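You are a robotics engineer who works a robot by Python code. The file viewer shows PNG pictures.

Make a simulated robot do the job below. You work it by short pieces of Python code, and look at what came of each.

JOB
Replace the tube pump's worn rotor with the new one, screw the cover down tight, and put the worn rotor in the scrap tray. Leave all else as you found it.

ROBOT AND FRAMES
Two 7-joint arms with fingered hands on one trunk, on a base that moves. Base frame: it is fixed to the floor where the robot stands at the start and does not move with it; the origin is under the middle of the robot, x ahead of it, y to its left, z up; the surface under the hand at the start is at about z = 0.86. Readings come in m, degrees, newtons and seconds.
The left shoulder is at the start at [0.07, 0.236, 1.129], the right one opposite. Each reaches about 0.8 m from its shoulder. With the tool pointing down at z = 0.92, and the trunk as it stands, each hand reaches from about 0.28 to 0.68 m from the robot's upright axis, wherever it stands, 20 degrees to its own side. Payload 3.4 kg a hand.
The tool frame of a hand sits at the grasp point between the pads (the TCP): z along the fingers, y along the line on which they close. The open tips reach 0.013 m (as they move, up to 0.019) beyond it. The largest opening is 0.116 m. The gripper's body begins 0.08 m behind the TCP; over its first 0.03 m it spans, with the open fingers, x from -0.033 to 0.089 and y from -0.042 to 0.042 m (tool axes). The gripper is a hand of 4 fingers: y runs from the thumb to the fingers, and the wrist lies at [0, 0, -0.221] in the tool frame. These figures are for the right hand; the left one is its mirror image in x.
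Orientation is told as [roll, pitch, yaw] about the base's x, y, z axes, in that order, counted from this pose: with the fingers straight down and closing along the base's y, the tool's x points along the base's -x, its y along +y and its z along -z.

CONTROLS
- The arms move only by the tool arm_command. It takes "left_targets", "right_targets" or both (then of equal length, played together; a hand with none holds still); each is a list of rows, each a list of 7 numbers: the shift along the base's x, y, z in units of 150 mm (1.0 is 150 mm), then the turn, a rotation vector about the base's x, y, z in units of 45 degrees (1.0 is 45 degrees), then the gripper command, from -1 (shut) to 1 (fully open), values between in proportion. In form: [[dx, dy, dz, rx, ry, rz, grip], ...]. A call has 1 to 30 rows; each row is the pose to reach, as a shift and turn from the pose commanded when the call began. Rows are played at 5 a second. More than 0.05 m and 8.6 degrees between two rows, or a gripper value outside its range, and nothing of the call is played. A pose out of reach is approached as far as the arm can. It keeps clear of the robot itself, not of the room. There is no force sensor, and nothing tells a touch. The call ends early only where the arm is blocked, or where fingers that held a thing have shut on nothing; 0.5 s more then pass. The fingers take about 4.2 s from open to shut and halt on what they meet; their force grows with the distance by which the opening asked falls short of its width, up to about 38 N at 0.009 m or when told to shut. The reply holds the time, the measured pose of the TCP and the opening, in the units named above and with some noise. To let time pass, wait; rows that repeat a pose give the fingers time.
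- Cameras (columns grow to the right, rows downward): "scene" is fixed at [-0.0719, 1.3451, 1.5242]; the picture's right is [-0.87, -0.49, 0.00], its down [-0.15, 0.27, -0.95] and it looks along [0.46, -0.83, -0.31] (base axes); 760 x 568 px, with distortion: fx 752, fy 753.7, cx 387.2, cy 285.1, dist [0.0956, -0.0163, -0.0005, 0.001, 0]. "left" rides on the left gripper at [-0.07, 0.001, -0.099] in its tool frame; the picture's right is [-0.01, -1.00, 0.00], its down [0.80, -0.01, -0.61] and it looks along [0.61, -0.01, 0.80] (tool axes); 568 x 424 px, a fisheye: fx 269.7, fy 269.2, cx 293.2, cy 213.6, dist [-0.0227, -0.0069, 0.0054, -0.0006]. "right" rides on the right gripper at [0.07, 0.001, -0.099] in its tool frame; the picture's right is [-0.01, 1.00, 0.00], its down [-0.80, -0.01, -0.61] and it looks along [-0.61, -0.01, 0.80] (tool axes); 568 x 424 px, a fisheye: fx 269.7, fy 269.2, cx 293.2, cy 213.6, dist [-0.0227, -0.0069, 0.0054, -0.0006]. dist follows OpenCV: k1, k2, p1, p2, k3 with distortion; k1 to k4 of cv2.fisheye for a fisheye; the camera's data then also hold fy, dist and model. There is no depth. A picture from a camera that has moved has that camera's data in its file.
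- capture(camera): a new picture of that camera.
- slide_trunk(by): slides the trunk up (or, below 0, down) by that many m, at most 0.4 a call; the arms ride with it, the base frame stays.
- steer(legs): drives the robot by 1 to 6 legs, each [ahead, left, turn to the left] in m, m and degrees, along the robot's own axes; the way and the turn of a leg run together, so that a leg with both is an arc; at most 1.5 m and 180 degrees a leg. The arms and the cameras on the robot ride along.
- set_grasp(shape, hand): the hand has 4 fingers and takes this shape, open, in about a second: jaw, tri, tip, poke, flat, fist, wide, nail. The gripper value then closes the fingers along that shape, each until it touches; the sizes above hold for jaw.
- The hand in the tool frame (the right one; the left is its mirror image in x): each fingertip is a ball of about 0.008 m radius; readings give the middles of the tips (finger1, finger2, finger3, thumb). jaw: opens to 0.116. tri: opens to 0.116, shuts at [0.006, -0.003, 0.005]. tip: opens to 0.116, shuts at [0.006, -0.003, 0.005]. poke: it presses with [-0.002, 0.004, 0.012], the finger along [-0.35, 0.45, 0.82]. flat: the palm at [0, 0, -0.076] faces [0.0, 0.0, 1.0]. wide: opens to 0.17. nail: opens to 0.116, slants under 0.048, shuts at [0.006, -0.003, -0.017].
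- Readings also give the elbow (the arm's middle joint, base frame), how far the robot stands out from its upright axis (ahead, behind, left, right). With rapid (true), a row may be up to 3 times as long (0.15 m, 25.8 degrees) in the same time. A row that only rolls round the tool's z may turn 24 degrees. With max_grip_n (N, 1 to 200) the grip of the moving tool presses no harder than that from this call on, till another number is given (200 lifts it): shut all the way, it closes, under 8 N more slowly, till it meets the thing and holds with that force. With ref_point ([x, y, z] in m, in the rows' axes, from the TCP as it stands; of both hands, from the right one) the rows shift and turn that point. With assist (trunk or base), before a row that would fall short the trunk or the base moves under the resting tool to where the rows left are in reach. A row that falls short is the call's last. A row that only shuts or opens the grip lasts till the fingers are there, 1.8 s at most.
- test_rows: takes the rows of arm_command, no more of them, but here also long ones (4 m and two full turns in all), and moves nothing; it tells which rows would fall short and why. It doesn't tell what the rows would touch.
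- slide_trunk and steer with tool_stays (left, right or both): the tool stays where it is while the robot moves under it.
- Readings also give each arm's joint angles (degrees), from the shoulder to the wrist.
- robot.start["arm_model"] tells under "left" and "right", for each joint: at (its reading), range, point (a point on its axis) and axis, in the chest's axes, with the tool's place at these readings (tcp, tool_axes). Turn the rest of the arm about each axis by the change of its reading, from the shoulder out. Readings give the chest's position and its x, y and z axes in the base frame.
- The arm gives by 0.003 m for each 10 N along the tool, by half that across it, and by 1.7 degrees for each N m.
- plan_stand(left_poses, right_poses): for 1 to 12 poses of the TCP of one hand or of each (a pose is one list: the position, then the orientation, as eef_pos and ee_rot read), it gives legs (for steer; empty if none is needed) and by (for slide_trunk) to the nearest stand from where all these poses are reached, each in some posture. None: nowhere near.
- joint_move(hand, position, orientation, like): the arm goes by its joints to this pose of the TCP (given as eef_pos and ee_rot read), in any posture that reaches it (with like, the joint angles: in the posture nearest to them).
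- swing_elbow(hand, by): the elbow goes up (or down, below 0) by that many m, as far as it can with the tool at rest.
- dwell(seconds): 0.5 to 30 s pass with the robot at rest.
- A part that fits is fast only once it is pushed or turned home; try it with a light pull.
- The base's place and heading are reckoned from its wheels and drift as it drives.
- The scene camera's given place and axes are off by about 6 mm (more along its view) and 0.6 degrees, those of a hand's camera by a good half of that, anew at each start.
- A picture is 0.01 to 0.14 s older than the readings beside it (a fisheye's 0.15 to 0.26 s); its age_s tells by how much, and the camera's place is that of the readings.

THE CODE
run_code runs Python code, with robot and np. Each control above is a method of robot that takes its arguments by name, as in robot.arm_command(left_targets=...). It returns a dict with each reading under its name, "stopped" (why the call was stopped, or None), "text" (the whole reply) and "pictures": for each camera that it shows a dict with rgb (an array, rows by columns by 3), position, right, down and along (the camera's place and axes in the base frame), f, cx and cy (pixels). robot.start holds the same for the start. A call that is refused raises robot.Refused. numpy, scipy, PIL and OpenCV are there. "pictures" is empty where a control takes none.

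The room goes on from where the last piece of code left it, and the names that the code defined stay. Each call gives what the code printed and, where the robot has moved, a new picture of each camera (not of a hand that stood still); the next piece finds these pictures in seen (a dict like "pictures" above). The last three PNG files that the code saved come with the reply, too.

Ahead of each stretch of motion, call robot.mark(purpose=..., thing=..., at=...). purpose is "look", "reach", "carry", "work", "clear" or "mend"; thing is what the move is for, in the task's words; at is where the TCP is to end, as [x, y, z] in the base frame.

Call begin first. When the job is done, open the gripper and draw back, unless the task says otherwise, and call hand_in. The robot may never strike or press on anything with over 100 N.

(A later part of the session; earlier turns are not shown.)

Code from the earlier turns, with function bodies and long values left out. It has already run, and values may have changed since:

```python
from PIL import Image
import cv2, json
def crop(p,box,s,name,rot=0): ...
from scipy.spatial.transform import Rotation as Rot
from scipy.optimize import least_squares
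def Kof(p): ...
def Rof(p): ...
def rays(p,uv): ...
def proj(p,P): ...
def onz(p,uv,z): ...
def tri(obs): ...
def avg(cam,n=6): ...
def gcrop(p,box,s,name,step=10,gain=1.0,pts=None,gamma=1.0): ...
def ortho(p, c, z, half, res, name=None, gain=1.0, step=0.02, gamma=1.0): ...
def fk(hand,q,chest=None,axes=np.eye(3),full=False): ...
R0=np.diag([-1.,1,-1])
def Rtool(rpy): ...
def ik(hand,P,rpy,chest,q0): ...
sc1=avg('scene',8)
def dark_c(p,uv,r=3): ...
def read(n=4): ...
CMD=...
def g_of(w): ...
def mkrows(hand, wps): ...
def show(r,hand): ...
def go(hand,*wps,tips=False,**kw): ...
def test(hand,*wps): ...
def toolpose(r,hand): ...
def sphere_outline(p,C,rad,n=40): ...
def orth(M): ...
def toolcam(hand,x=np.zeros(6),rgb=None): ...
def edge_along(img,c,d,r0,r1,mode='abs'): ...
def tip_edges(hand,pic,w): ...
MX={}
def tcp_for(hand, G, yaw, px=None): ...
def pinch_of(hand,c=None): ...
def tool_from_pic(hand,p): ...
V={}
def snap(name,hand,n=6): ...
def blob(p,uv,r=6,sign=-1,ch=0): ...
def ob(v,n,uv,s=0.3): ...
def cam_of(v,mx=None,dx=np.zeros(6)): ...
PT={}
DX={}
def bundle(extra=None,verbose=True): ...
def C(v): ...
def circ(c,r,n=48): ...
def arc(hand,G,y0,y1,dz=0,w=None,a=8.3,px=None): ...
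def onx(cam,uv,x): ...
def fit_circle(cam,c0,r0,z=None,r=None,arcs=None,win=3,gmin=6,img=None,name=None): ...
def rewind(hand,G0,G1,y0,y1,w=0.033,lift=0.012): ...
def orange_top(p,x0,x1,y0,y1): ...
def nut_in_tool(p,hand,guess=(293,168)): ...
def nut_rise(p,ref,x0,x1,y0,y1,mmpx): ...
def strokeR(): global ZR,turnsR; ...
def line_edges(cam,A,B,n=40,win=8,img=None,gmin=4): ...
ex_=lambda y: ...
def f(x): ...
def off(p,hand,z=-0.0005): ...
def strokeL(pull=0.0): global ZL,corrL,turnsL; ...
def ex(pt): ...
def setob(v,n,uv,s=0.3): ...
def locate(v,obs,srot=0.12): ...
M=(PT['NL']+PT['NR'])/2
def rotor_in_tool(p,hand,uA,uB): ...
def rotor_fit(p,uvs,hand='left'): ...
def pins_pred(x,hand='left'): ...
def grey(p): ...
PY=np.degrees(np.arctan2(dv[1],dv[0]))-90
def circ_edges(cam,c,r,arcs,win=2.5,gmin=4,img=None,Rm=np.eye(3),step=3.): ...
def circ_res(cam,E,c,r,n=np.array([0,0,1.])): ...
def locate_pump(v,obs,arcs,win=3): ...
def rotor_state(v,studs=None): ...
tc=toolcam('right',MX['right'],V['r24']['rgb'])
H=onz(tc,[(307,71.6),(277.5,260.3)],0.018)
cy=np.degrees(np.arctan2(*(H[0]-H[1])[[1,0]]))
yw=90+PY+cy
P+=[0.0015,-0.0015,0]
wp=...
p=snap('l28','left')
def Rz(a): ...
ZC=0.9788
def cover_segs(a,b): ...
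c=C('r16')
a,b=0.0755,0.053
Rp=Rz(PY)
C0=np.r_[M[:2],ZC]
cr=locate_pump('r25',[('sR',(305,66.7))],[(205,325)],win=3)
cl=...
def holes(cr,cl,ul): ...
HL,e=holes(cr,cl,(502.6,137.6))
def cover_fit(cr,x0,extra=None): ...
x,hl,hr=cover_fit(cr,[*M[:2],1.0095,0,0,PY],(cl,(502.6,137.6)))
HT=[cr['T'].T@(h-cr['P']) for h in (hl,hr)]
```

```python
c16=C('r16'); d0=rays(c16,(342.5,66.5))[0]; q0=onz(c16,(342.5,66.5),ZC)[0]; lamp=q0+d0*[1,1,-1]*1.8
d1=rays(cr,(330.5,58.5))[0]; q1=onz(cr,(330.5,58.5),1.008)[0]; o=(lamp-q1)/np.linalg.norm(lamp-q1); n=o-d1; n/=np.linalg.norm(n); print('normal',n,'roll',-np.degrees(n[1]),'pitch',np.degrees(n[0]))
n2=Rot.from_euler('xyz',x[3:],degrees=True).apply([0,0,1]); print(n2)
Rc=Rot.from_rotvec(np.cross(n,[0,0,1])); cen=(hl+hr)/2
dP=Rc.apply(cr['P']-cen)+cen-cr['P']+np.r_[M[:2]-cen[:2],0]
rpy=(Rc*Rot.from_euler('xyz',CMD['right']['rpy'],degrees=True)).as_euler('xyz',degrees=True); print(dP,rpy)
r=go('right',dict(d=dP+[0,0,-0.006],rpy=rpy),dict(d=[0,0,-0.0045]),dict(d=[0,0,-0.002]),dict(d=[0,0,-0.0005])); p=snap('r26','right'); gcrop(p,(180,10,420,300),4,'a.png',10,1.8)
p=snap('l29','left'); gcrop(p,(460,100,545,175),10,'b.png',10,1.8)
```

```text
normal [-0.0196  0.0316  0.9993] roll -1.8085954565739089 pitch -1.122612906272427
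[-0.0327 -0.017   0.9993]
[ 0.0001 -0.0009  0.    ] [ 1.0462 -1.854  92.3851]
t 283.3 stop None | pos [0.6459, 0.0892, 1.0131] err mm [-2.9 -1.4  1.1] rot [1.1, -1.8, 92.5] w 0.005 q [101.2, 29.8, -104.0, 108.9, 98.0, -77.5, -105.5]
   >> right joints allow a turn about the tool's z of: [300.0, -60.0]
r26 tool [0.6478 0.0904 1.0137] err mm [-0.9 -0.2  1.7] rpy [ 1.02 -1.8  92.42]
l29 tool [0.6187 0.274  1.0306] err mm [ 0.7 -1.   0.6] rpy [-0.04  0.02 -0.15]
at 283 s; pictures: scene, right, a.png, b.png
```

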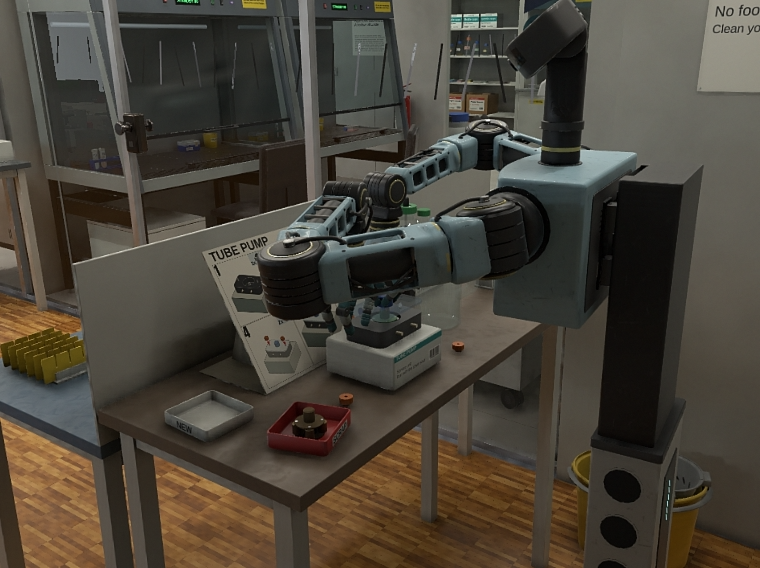

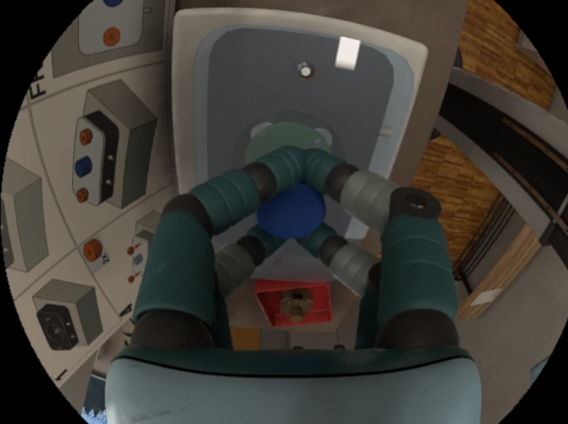

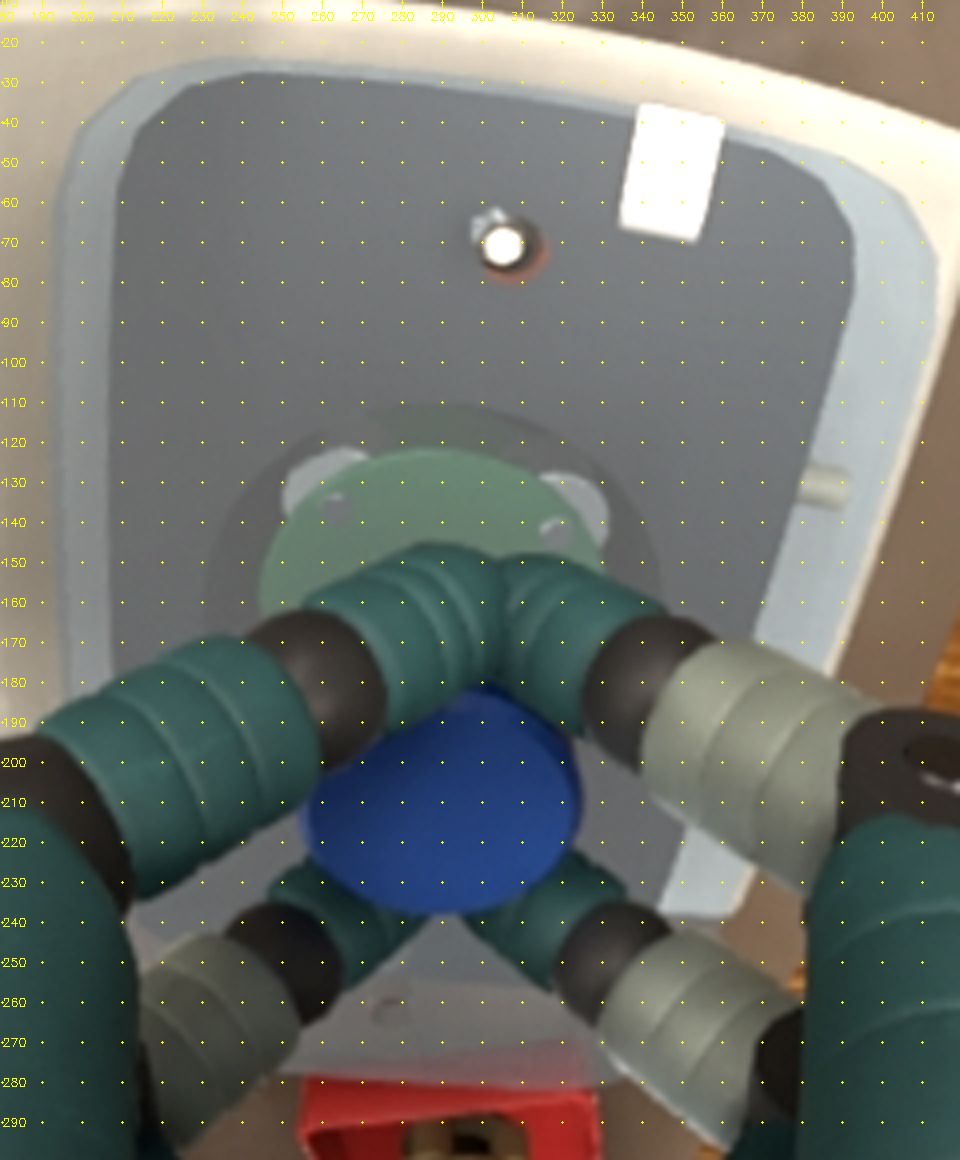

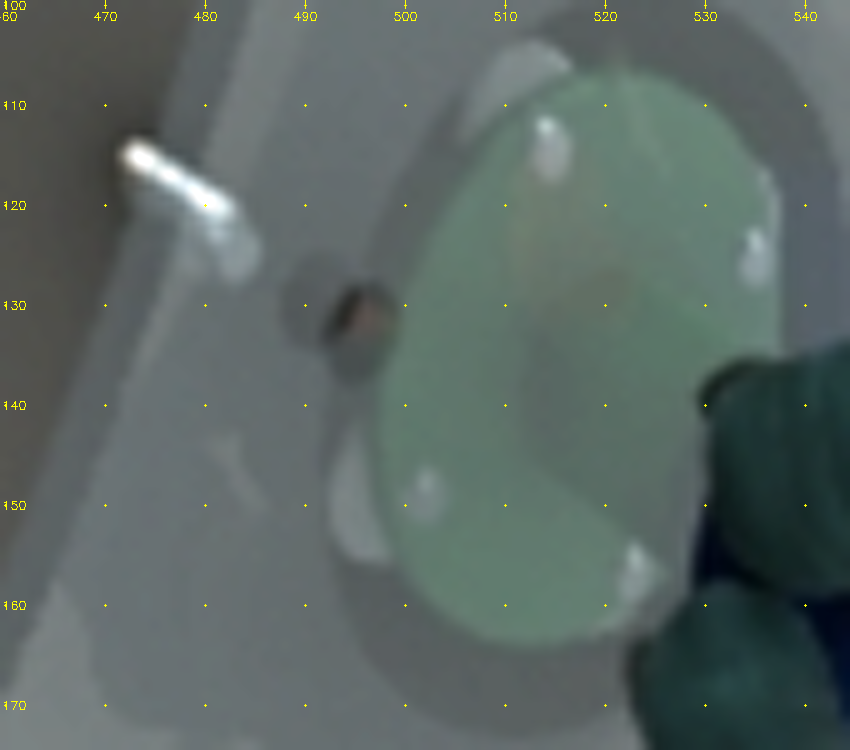

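```python
cr=locate_pump('r26',[('sR',(305,71)),('pB',(263.5,136.3)),('pC',(318.3,142.3))],[(205,325)],win=2)
HL,e=tri([(cr,(277.2,259.8)),(cl,(493.7,130.9))]); print(HL,e,(HL-PT['sL'])*1000)
for z in (HL[2],HL[2]-0.002): print((onz(cr,(306.4,70.3),z)[0]-PT['sR'])*1000)
print([(cr['P']+cr['T']@h-PT[n])*1000 for h,n in zip(HT,('sL','sR'))])
# relative to the stud as seen in the left camera
print(onz(cl,(482.5,124.4),PT['sL'][2]),proj(cl,[np.r_[PT['sL'][:2],z] for z in (0.973,0.985,0.9867,HL[2])]))
```

```text
r26 true tool [0.647  0.0907 1.0165] -cmd mm [-1.8  0.   4.5] rpy [ 1.03 -1.8  92.46] res [-0.3  0.   0.2  0.3 -0.2  0.5] 0.5
[0.6548 0.1501 0.9977] [0.0003, 0.0003] [-0.1502 -0.1723 10.9328]
[ 0.068  -2.0082 10.9956]
[-0.0836 -1.7171  8.9956]
[array([-0.6201, -0.7632,  9.3781]), array([-0.1537, -0.6859,  3.3546])]
[[0.655  0.1519 0.9867]] [[473.4743 118.002 ]
 [482.7909 123.9636]
 [484.1707 124.8673]
 [493.4547 131.0928]]
at 283 s; pictures: none, as the robot has not moved
```

```python
r=go('right',dict(d=[0.0003,0.001,-0.002]),dict(d=[0,0,-0.003]),dict(d=[0,0,-0.003]),dict(d=[0,0,-0.003]),dict(d=[0,0,-0.001]),tips=True); p=snap('r27','right'); gcrop(p,(180,10,420,300),4,'a.png',10,1.8)
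p=snap('l30','left'); gcrop(p,(450,95,535,170),10,'b.png',10,1.8)
```

```text
t 284.7 stop None | pos [0.647, 0.0919, 1.0029] err mm [-2.1  0.3  2.9] rot [1.1, -1.8, 92.5] w 0.005 q [99.9, 29.1, -104.7, 108.3, 96.7, -76.5, -105.4]
   >> right joints allow a turn about the tool's z of: [280.0, -60.0]
   tips [[0.019, 0.0093, 0.0027], [-0.0192, 0.0085, 0.0031], [-0.0196, -0.0088, 0.0031], [0.0205, -0.0015, -0.0005]]
r27 tool [0.6474 0.0928 1.0024] err mm [-1.7  1.2  2.4] rpy [ 1.22 -1.78 92.44]
l30 tool [0.6187 0.274  1.0306] err mm [ 0.7 -1.   0.6] rpy [-0.04  0.01 -0.15]
at 285 s; pictures: scene, right, a.png, b.png
```

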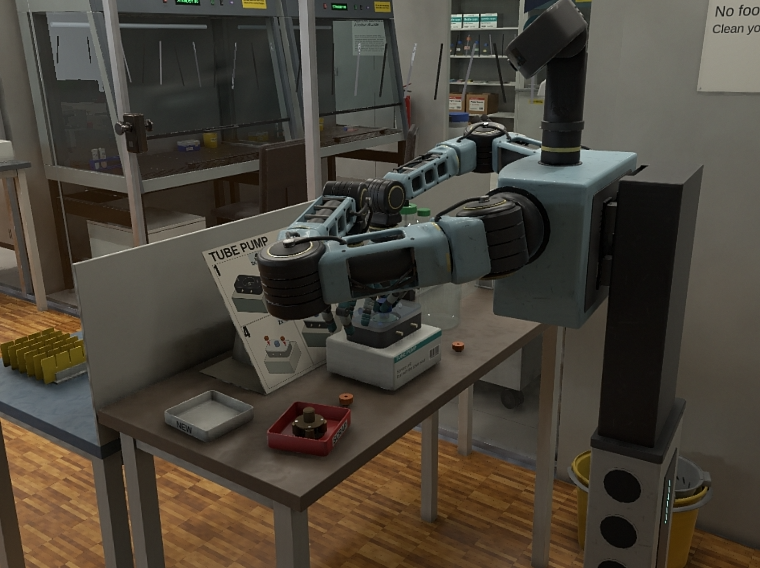

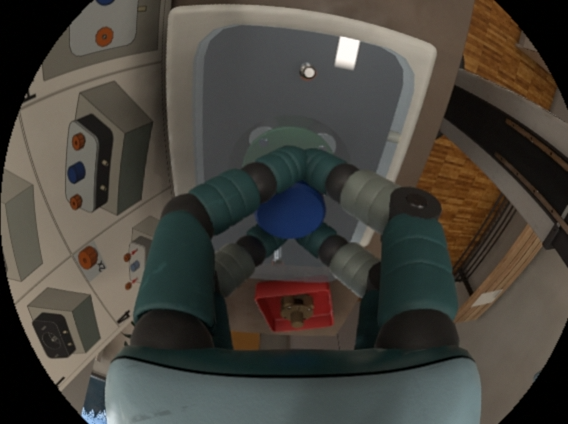

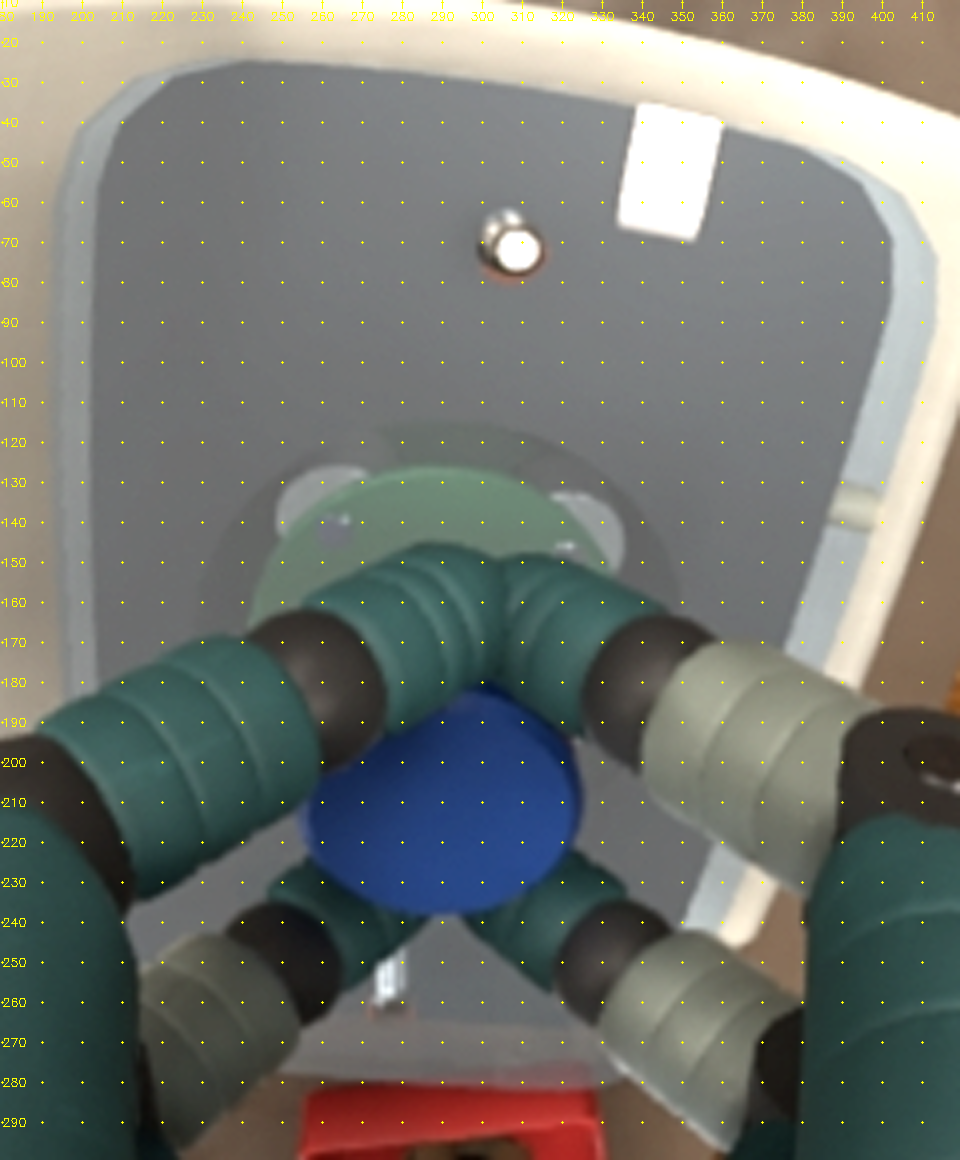

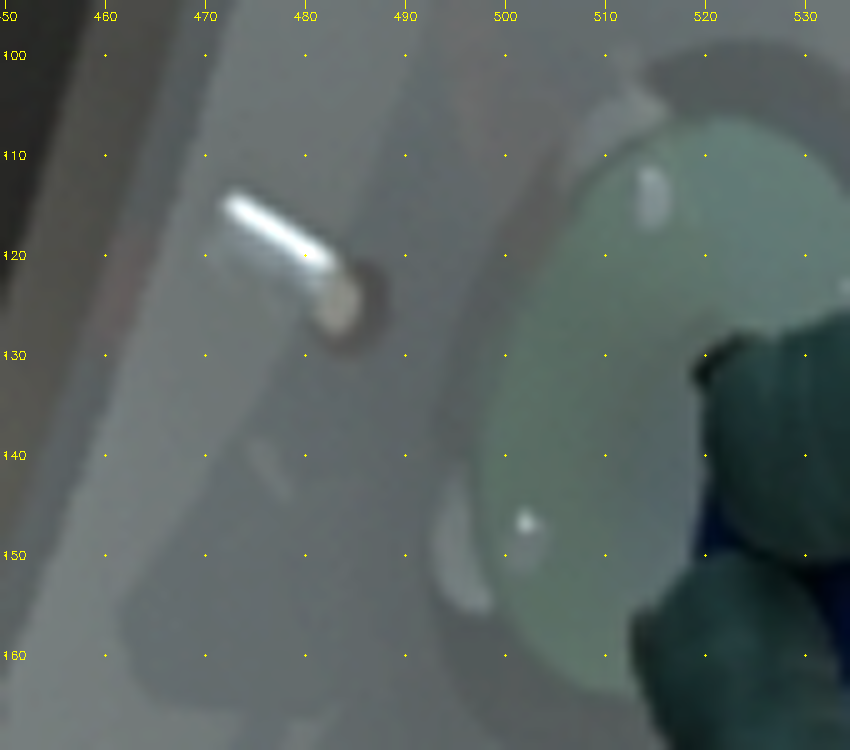

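```python
r=go('right',dict(d=[-0.0003,0,-0.003]),dict(d=[0,0,-0.003]),dict(d=[0,0,-0.002]),dict(d=[0,0,-0.001]),tips=True); p=snap('r28','right'); gcrop(p,(180,10,420,300),3,'a.png',10,1.8)
p=snap('l31','left'); gcrop(p,(415,40,545,190),6,'b.png',10,1.8)
```

```text
t 285.7 stop None | pos [0.6464, 0.0922, 0.9934] err mm [-2.4  0.6  2.4] rot [1.1, -1.8, 92.5] w 0.005 q [99.0, 29.1, -105.3, 108.4, 95.5, -75.7, -105.0]
   >> right joints allow a turn about the tool's z of: [280.0, -60.0]
   tips [[0.019, 0.0093, 0.0027], [-0.0185, 0.0073, 0.0034], [-0.0196, -0.0088, 0.0031], [0.0205, -0.0015, -0.0005]]
r28 tool [0.6465 0.0929 0.9936] err mm [-2.3  1.3  2.6] rpy [ 1.11 -1.8  92.33]
l31 tool [0.6185 0.2741 1.0307] err mm [ 0.5 -0.9  0.7] rpy [-0.04 -0.   -0.15]
at 286 s; pictures: scene, right, a.png, b.png
```

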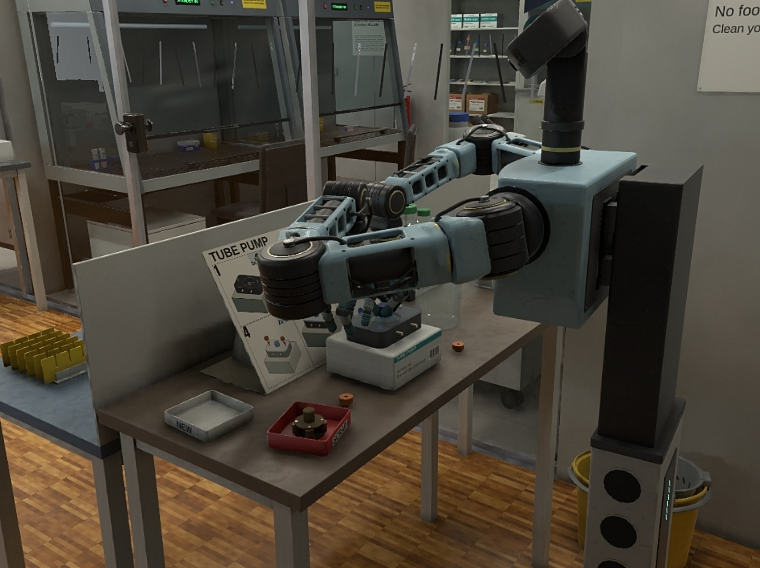

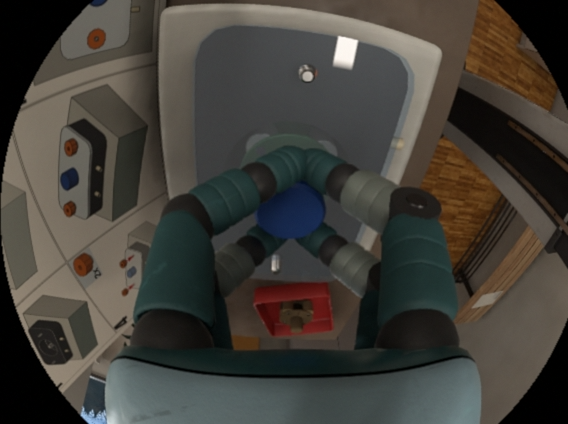

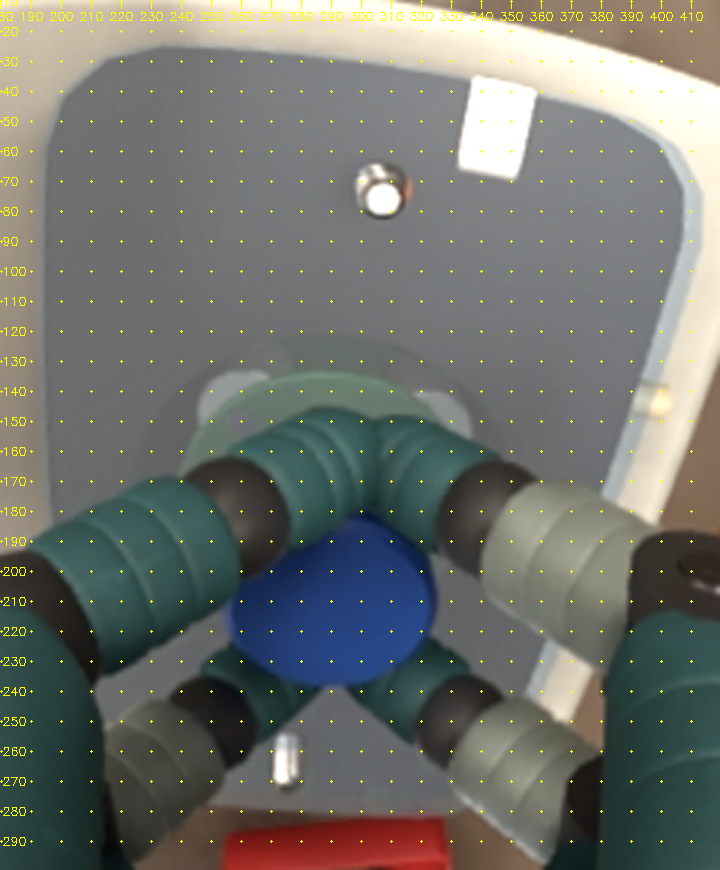

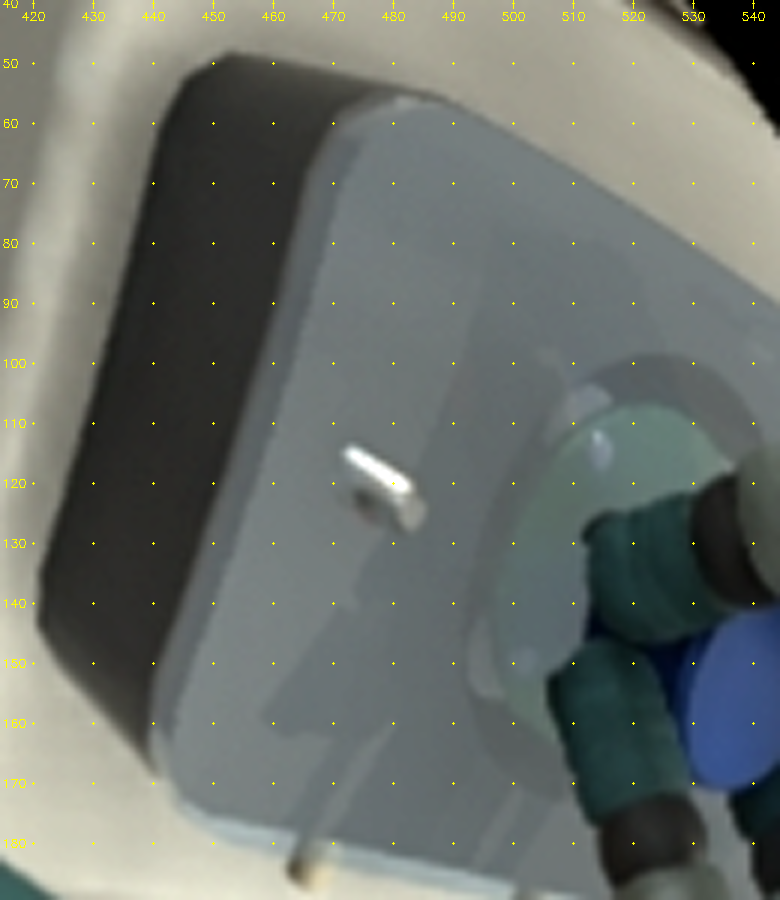

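```python
NRp=onz(C('r14'),blob(V['r14'],(288.7,113.7),7),0.8745)[0]; print(NRp, pinch_of('right',V['r13']['cmd']), onz(C('r19'),(347.6,151.7),0.8745))
robot.mark(purpose="clear",thing="cover",at=[0.648,0.09,1.03])
r=go('right',dict(d=[0,0,-0.0008]),dict(w=0.034),dict(d=[0,0,0.008]),dict(d=[0,0,0.02]),dict(d=[0,-0.005,0.012]),max_grip_n=200); p=snap('r29','right')
GP=np.array([0.5555,-0.0660,0.868])
robot.mark(purpose="reach",thing="right thumb nut",at=list(map(float,tcp_for('right',GP,0))))
wp=[dict(p=[0.615,0.0,1.035],yaw=44),dict(p=[0.58,-0.058,0.99],yaw=12),dict(p=tcp_for('right',GP+[0,0,0.05],0),yaw=0),dict(d=[0,0,-0.015]),dict(d=[0,0,-0.006]),dict(d=[0,0,-0.001])]
test('right',*wp)
r=go('right',*wp); p=snap('r30','right'); gcrop(p,(200,90,400,250),4,'a.png',20,1.5)
p=snap('l32','left'); gcrop(p,(415,40,568,200),6,'b.png',10,1.8)
sc5=avg('scene',8); gcrop(sc5,(340,285,430,355),10,'c.png',gain=1.4)
```

```text
[ 0.5544 -0.0663  0.8745] [ 0.555 -0.065  0.867] [[ 0.5527 -0.0624  0.8745]]
t 287.8 stop None | pos [0.648, 0.0872, 1.0304] err mm [-0.8  0.6  0.2] rot [1.1, -1.8, 92.5] w 0.0343 q [103.2, 30.5, -103.1, 109.1, 100.2, -79.0, -106.2]
   >> right joints allow a turn about the tool's z of: [300.0, -60.0]
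r29 tool [0.6496 0.0883 1.0313] err mm [0.8 1.7 1.1] rpy [ 1.16 -1.96 92.42]
16 every row is in reach
right fingertips at the last pose, as now bent (base frame): [[0.554, -0.04, 0.897], [0.592, -0.04, 0.897], [0.592, -0.09, 0.897], [0.554, -0.09, 0.897]]
t 291.3 stop None | pos [0.5723, -0.0655, 0.8999] err mm [-2.2  0.5 -1.1] rot [-0.1, -0.1, -0.1] w 0.0339 q [95.5, 61.8, -123.3, 130.9, 72.3, -67.0, -18.0]
   >> right joints allow a turn about the tool's z of: [190.0, -150.0]
r30 tool [ 0.5731 -0.0657  0.8999] err mm [-1.4  0.3 -1.1] rpy [ 0.15 -0.22 -0.04]
l32 tool [0.6185 0.2747 1.0306] err mm [ 0.5 -0.3  0.6] rpy [-0.03  0.02 -0.15]
at 291 s; pictures: scene, right, a.png, b.png, c.png
```

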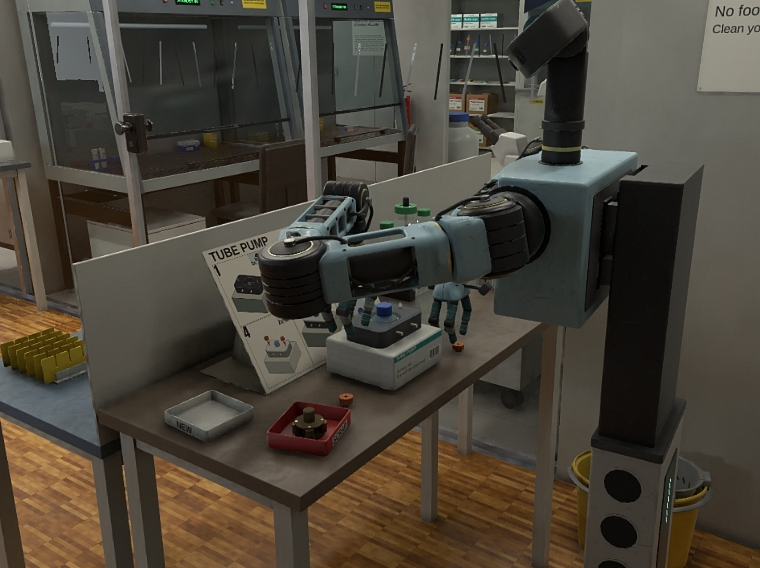

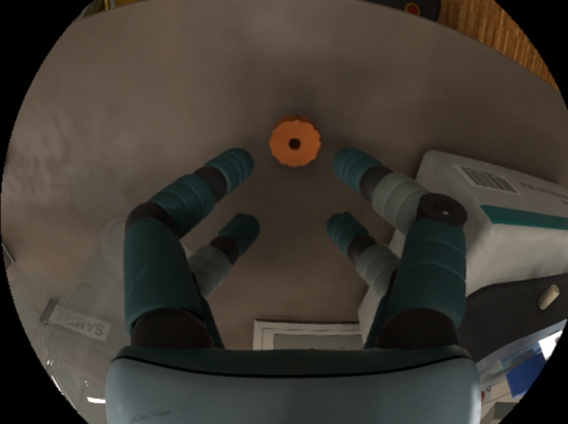

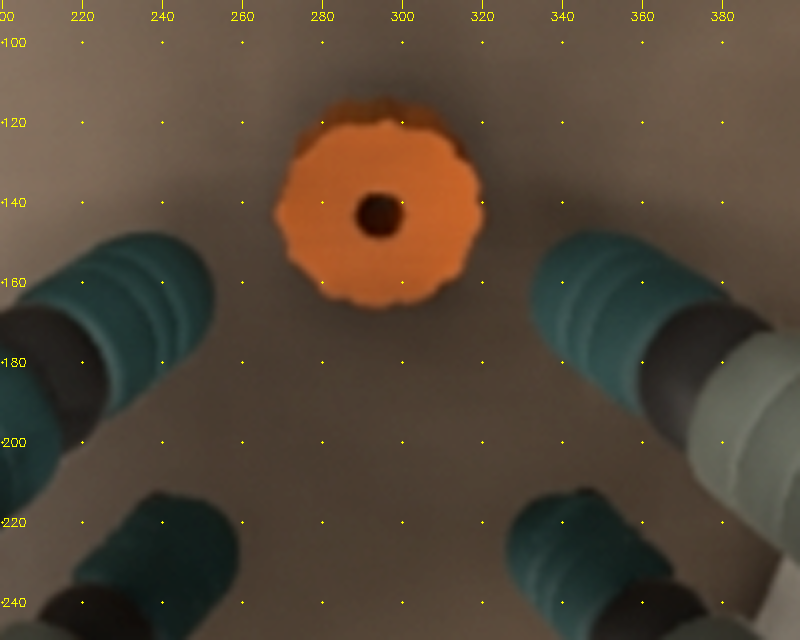

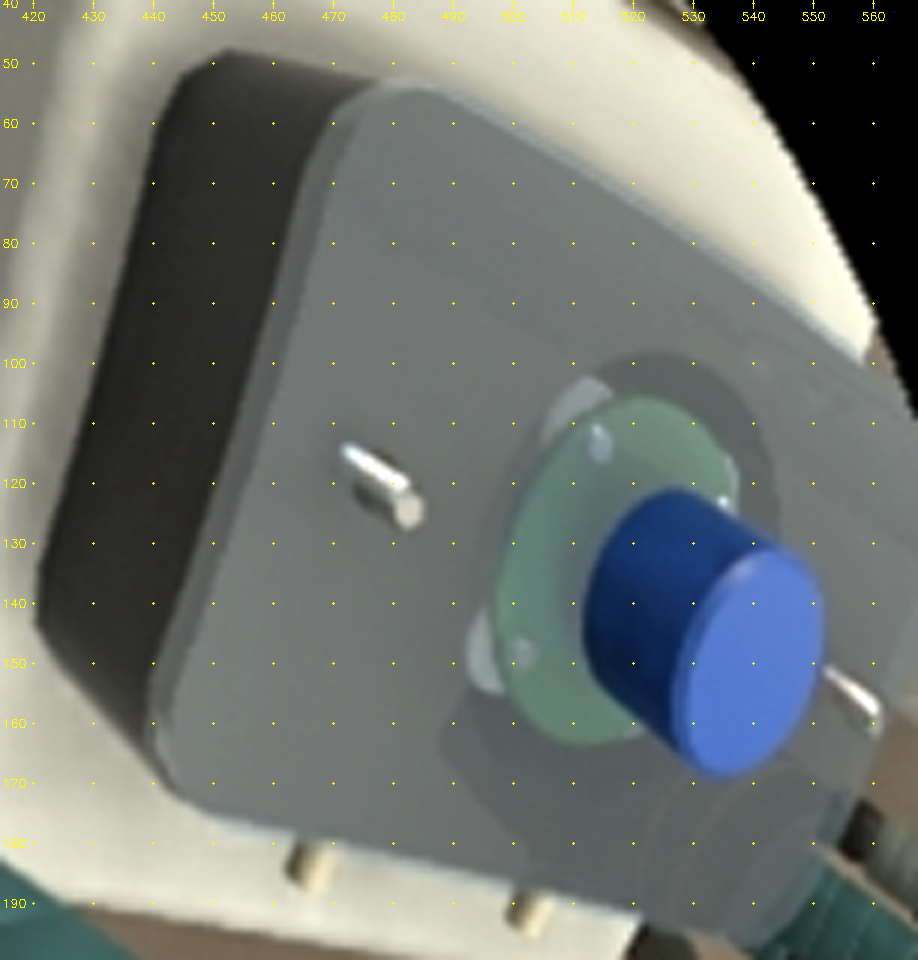

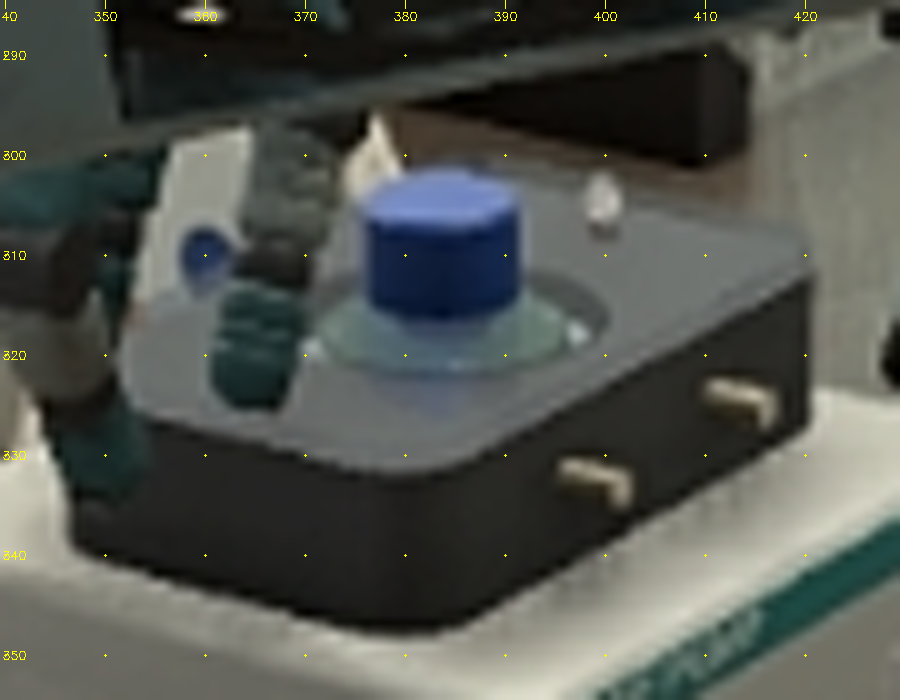

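```python
print('knob top edge shift mm',[nut_rise(dict(rgb=q['rgb'][...,::-1]),dict(rgb=sc1['rgb'][...,::-1]),381,386,297,307,2.15) for q in (sc5,)])
p=V['r30']; u=blob(p,(294,143),9); tc=toolcam('right',MX['right']); c=cam_of('r30'); Nw=onz(c,u,0.8745)[0]; pin=c['P']+c['T']@[0.019,0,0.005]; d=Nw-[0,0,0.006]-pin; print(Nw,d)
r=go('right',dict(d=d*[1,1,0.55]),dict(d=[0,0,d[2]*0.33]),dict(d=[0,0,d[2]*0.10]),dict(d=[0,0,d[2]*0.02])); p=snap('r31','right'); u,e=off(p,'right',-0.001); print(u,e)
gcrop(p,(220,110,370,230),6,'a.png',20,1.8)
```

```text
knob top edge shift mm [np.float64(0.38)]
[ 0.5532 -0.0646  0.8745] [-0.0009  0.0011 -0.0263]
t 292.7 stop None | pos [0.5734, -0.0642, 0.8744] err mm [-0.2  0.7 -0.3] rot [0.0, -0.1, -0.1] w 0.0339 q [91.7, 59.6, -124.2, 128.1, 68.9, -64.1, -16.9]
   >> right joints allow a turn about the tool's z of: [190.0, -160.0]
r31 tool [ 0.5734 -0.0649  0.8747] err mm [-0.1  0.1 -0. ] rpy [ 0.14 -0.14  0.  ]
[290.4333 168.115 ] [ 0.718  -0.7197]
at 293 s; pictures: scene, right, a.png
```

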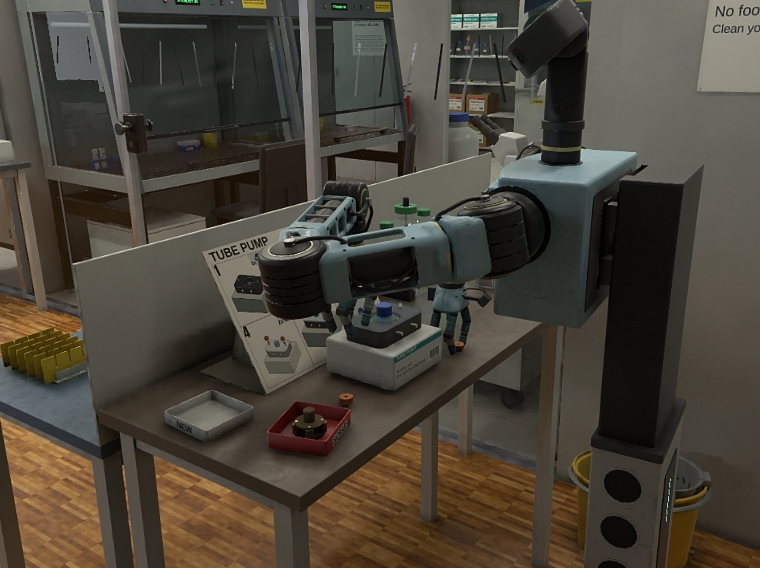

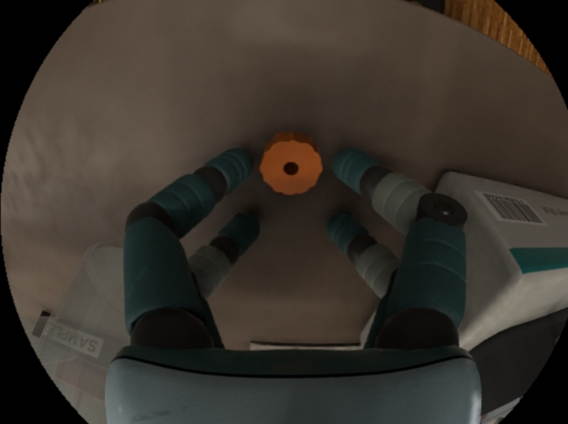

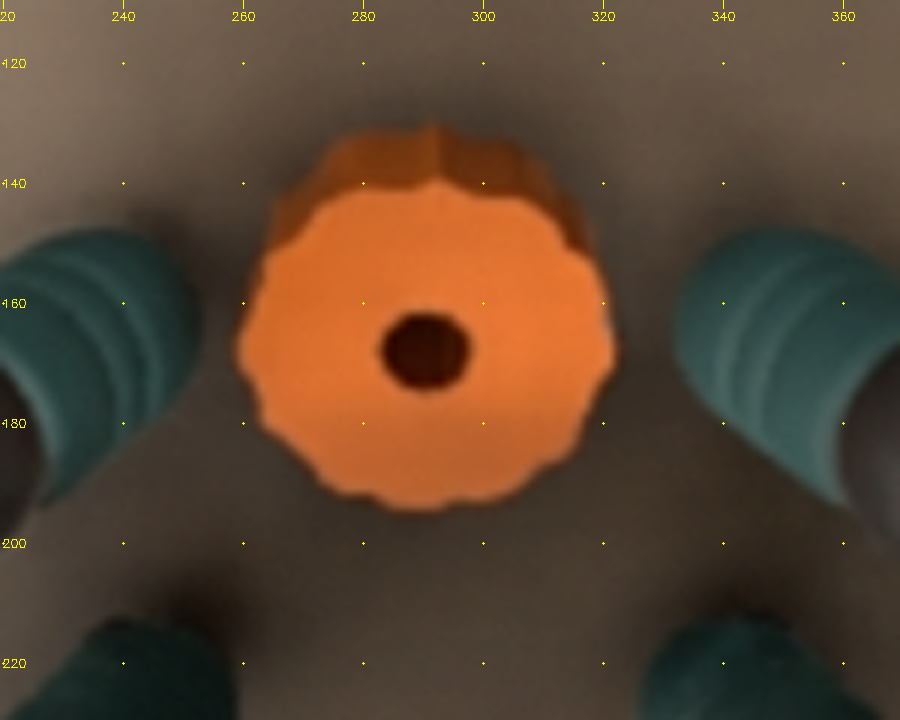

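```python
r=go('right',dict(d=[-0.0004,-0.0006,0],w=0.03),dict(w=0.015,n=2),tips=True); p=snap('r32','right')
GS=np.array([0.6438,0.0345,0.0])
robot.mark(purpose="carry",thing="right thumb nut, onto its stud",at=list(map(float,tcp_for('right',GS+[0,0,0.994],18))))
wp=[dict(d=[0,0,0.008]),dict(d=[0,0,0.02]),dict(p=tcp_for('right',[0.565,-0.06,0.99],6),yaw=6),dict(p=tcp_for('right',[0.60,-0.02,1.025],12),yaw=12),dict(p=tcp_for('right',GS+[-0.008,-0.01,1.022],18),yaw=18),dict(p=tcp_for('right',GS+[-0.001,-0.001,1.013],18)),dict(p=tcp_for('right',GS+[0,0,1.005],18)),dict(d=[0,0,-0.002]),dict(d=[0,0,-0.0005])]
test('right',*wp)
r=go('right',*wp,tips=True); p=snap('r33','right'); gcrop(p,(230,40,540,260),4,'a.png',20,1.5)
def side(vs,box,s,name,gain=1.8): Image.fromarray(np.hstack([cv2.resize(np.clip(V[v]['rgb'][box[1]:box[3],box[0]:box[2]]*gain,0,255).astype(np.uint8),None,fx=s,fy=s,interpolation=cv2.INTER_CUBIC) for v in vs])).save(name)
side(['r31','r32','r33'],(252,122,332,202),6,'b.png',1.6)
sc5=avg('scene',8); gcrop(sc5,(370,275,430,325),14,'c.png',gain=1.6)
```

```text
t 294.5 stop None | pos [0.572, -0.0639, 0.8762] err mm [-1.2  1.6  1.5] rot [0.0, -0.1, -0.1] w 0.0179 q [91.8, 59.7, -124.2, 128.3, 68.8, -64.2, -16.8]
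   >> right joints allow a turn about the tool's z of: [190.0, -160.0]
   tips [[0.0192, 0.0175, 0.004], [-0.0192, 0.0047, 0.0013], [-0.0192, -0.0059, 0.0013], [0.0187, -0.0156, 0.0039]]
r32 tool [ 0.573  -0.0648  0.8752] err mm [-0.2  0.7  0.5] rpy [ 0.14 -0.16  0.01]
15 every row is in reach
right fingertips at the last pose, as now bent (base frame): [[0.636, 0.052, 1.004], [0.676, 0.052, 1.007], [0.68, 0.041, 1.007], [0.647, 0.02, 1.004]]
t 298.2 stop None | pos [0.6604, 0.0404, 1.0079] err mm [-1.5  0.   0.4] rot [0.2, -0.1, 18.0] w 0.0166 q [103.8, 37.1, -108.3, 111.4, 96.6, -76.7, -36.3]
   >> right joints allow a turn about the tool's z of: [210.0, -130.0]
   tips [[0.0192, 0.0175, 0.004], [-0.0193, 0.0063, 0.0014], [-0.0184, -0.0071, 0.0009], [0.0189, -0.0172, 0.0044]]
r33 tool [0.6604 0.0403 1.0083] err mm [-1.4 -0.1  0.8] rpy [ 0.24 -0.27 18.04]
at 298 s; pictures: scene, right, a.png, b.png, c.png
```

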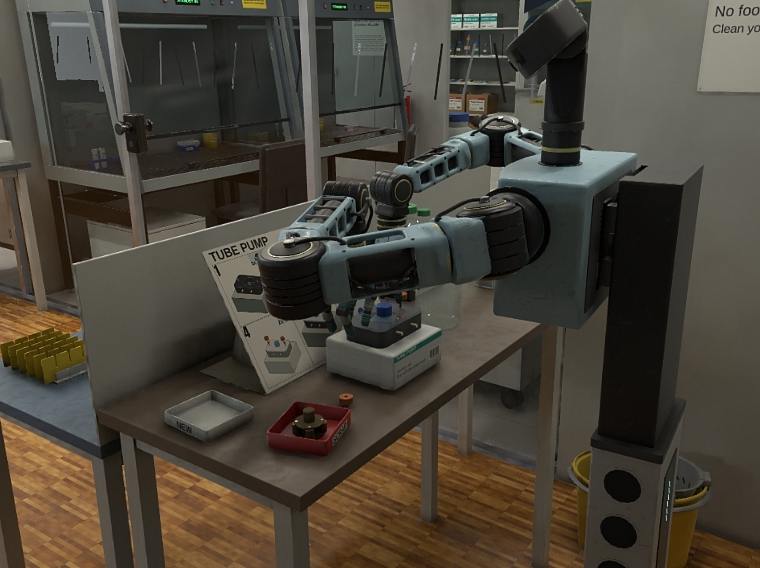

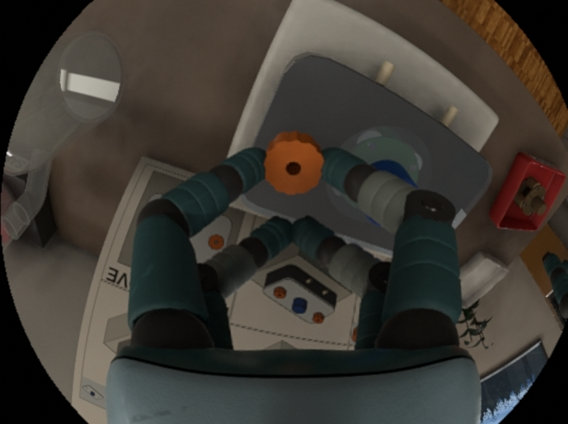

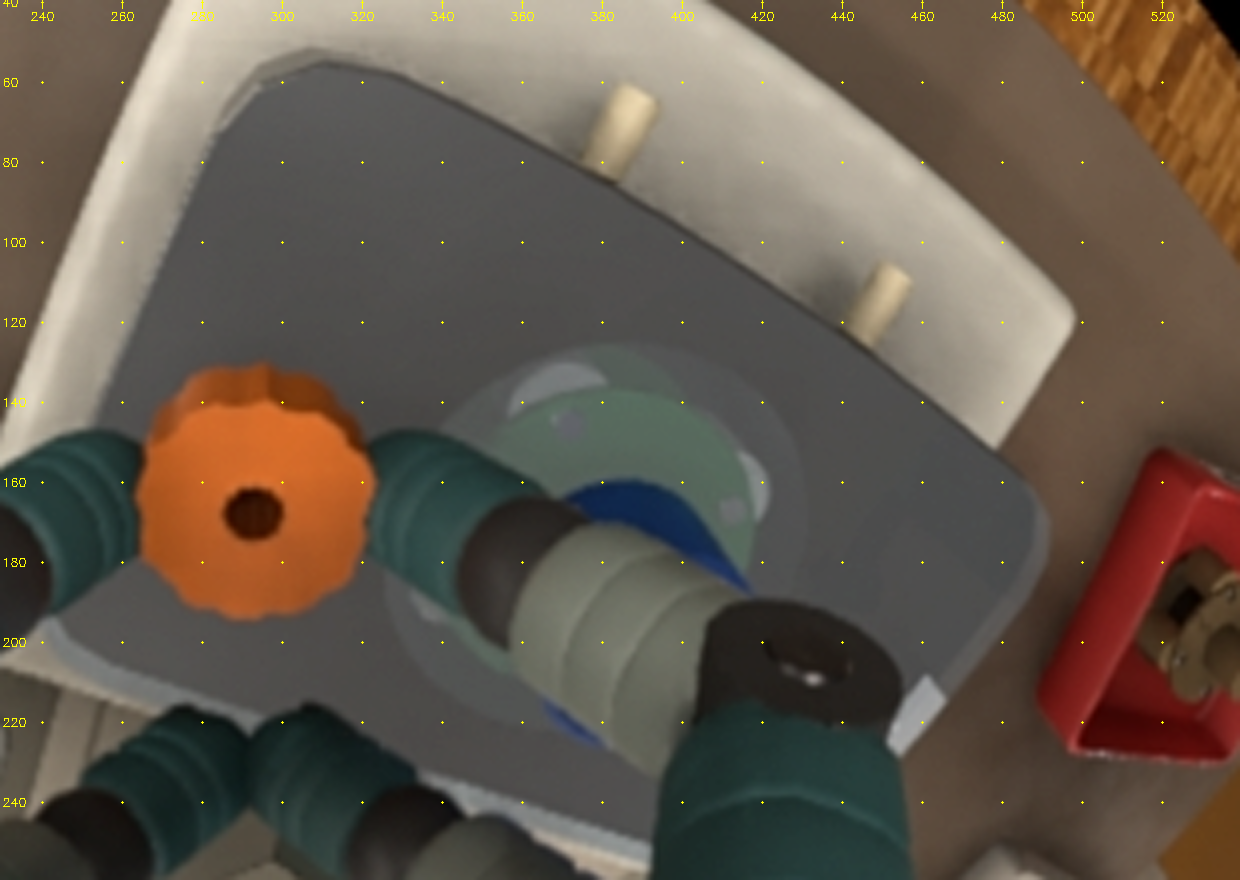

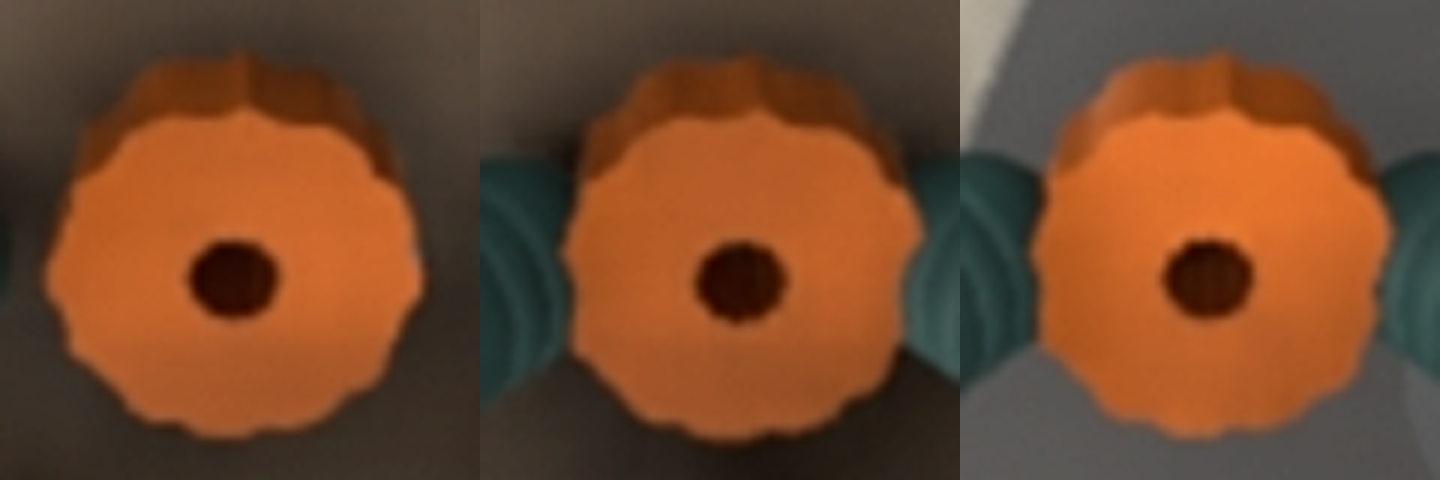

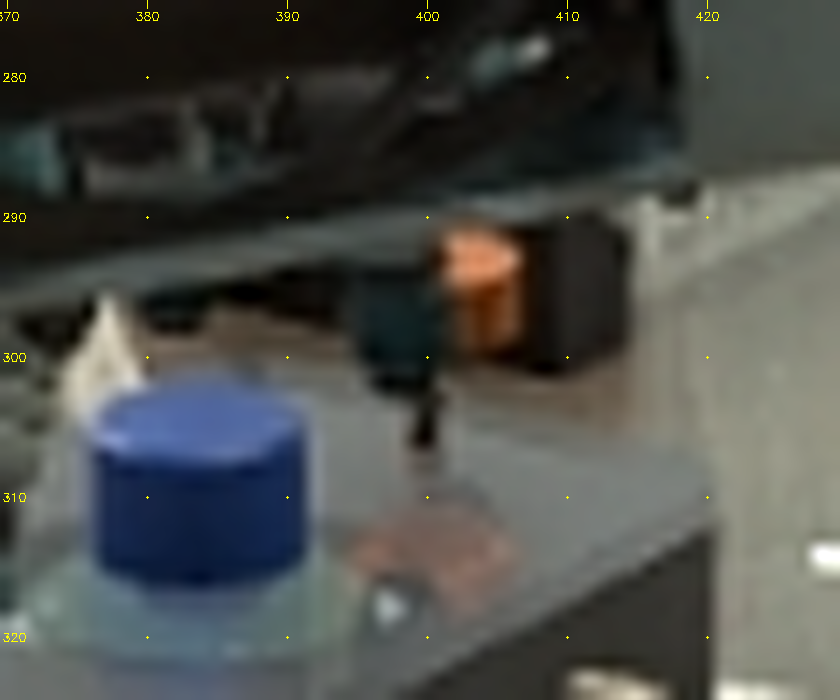

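```python
def make_model(cam,regions):
    g=cv2.GaussianBlur(cam['rgb'].astype(np.float32).mean(2),(0,0),0.8); gx=cv2.Sobel(g,cv2.CV_32F,1,0)/8; gy=cv2.Sobel(g,cv2.CV_32F,0,1)/8
    ed=cv2.Canny(np.clip(g*2,0,255).astype(np.uint8),60,120); out=[]
    for poly,z in regions:
        m=np.zeros(g.shape,np.uint8); cv2.fillPoly(m,[np.array(poly,np.int32)],1); ys,xs=np.nonzero((ed>0)&(m>0))
        for x,y in list(zip(xs,ys))[::max(1,len(xs)//30)]:
            n=np.array([gx[y,x],gy[y,x]]); n=n/np.linalg.norm(n); xy,gg=edge_along(g,np.array([x,y],float),n,-1.5,1.5,'up')
            out.append((onz(cam,xy,z)[0],onz(cam,xy+n,z)[0]))
    return np.array(out)
def track(v,model,name=None):
    x=np.zeros(6); g=cv2.GaussianBlur(V[v]['rgb'].astype(np.float32).mean(2),(0,0),0.8)
    for win in (6,3,2):
        c=cam_of(v,None,x); A=proj(c,model[:,0]); N=proj(c,model[:,1])-A; N/=np.linalg.norm(N,axis=1)[:,None]
        R_=[edge_along(g,a,n,-win,win,'up') for a,n in zip(A,N)]; E=np.array([q[0] for q in R_]); ok=np.array([q[1]>2.5 for q in R_])
        f=lambda x:np.r_[((proj(cam_of(v,None,x),model[ok,0])-E[ok])*N[ok]).sum(1)/0.5,x[:3]/0.002,x[3:]/np.radians(0.08)]
        s=least_squares(f,x,x_scale=1e-3,loss='soft_l1'); x=s.x
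    DX[v]=x; c=C(v)
    print(v,'n',ok.sum(),'res px',np.median(np.abs(s.fun[:-6])*0.5).round(2),'true-cmd mm',((c['P']-V[v]['cmd']['p'])*1000).round(1),'rpy',Rot.from_matrix(c['T']@R0.T).as_euler('xyz',degrees=True).round(2))
    if name: gcrop(c,(180,0,540,260),3,name,20,1.5,pts=proj(c,model[ok,0]))
    return c
PT['NR8']=PT['NR']+[0,0,0.00055]
c8=locate_pump('r8',[('NR8',(291.38,169.33)),('NL',(464.68,240.53)),('pC',(378,153.5))],[(130,225)],win=2)
regR=[([(268,40),(282,40),(240,140),(226,140)],0.932),([(340,2),(352,0),(505,112),(496,120)],0.931),([(503,126),(512,128),(494,154),(488,150)],0.931),([(383,58),(404,62),(397,82),(380,76)],0.960),([(455,105),(470,112),(461,126),(450,120)],0.960)]
MR=make_model(c8,regR); print(len(MR))
def nut_world(c,hand,zt):
    u=blob(c,(293,168),10); q=onz(toolcam(hand,MX[hand]),u,zt)[0]; return c['P']+c['T']@q,c['P']+c['T']@(q+[0,0,0.0165])
zt8=(c8['T'].T@(PT['NR8']-c8['P']))[2]; print('zt8',zt8)
for v,zt in (('r8',zt8),('r10',0.0),('r33',0.0)):
    c=track(v,MR,'a.png'); t,b=nut_world(c,'right',zt); print('   top',(t-PT['NR'])*1000,'bottom',(b-PT['sR'])*1000, nut_in_tool(V[v],'right')[2])
```

```text
r8 true tool [0.6606 0.0409 0.9962] -cmd mm [-0.6  0.9  1.2] rpy [ 0.14  0.09 17.79] res [ 0.  -0.4 -0.3  0.6  0.2  0.1] 0.6
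202
zt8 0.00026229385172465514
r8 n 202 res px 0.19 true-cmd mm [-0.8  0.8  1.4] rpy [ 0.09  0.06 17.78]
   top [0.0349 0.0176 0.7468] bottom [ 0.1019  0.0193 -6.9907] 0.003097285566305667
r10 n 202 res px 0.2 true-cmd mm [-0.1  0.2 -1.5] rpy [-0.14 -0.45 18.39]
   top [-0.0397  0.1086  1.1804] bottom [ 0.1879  0.0931 -6.5566] 0.0031001262477142123
r33 n 202 res px 0.2 true-cmd mm [-1.3  0.1  0.4] rpy [ 0.38 -0.35 18.22]
   top [-0.7143 -0.121  12.3059] bottom [-0.5626 -0.0035  4.5691] 0.003110473948920026
at 298 s; pictures: a.png
```

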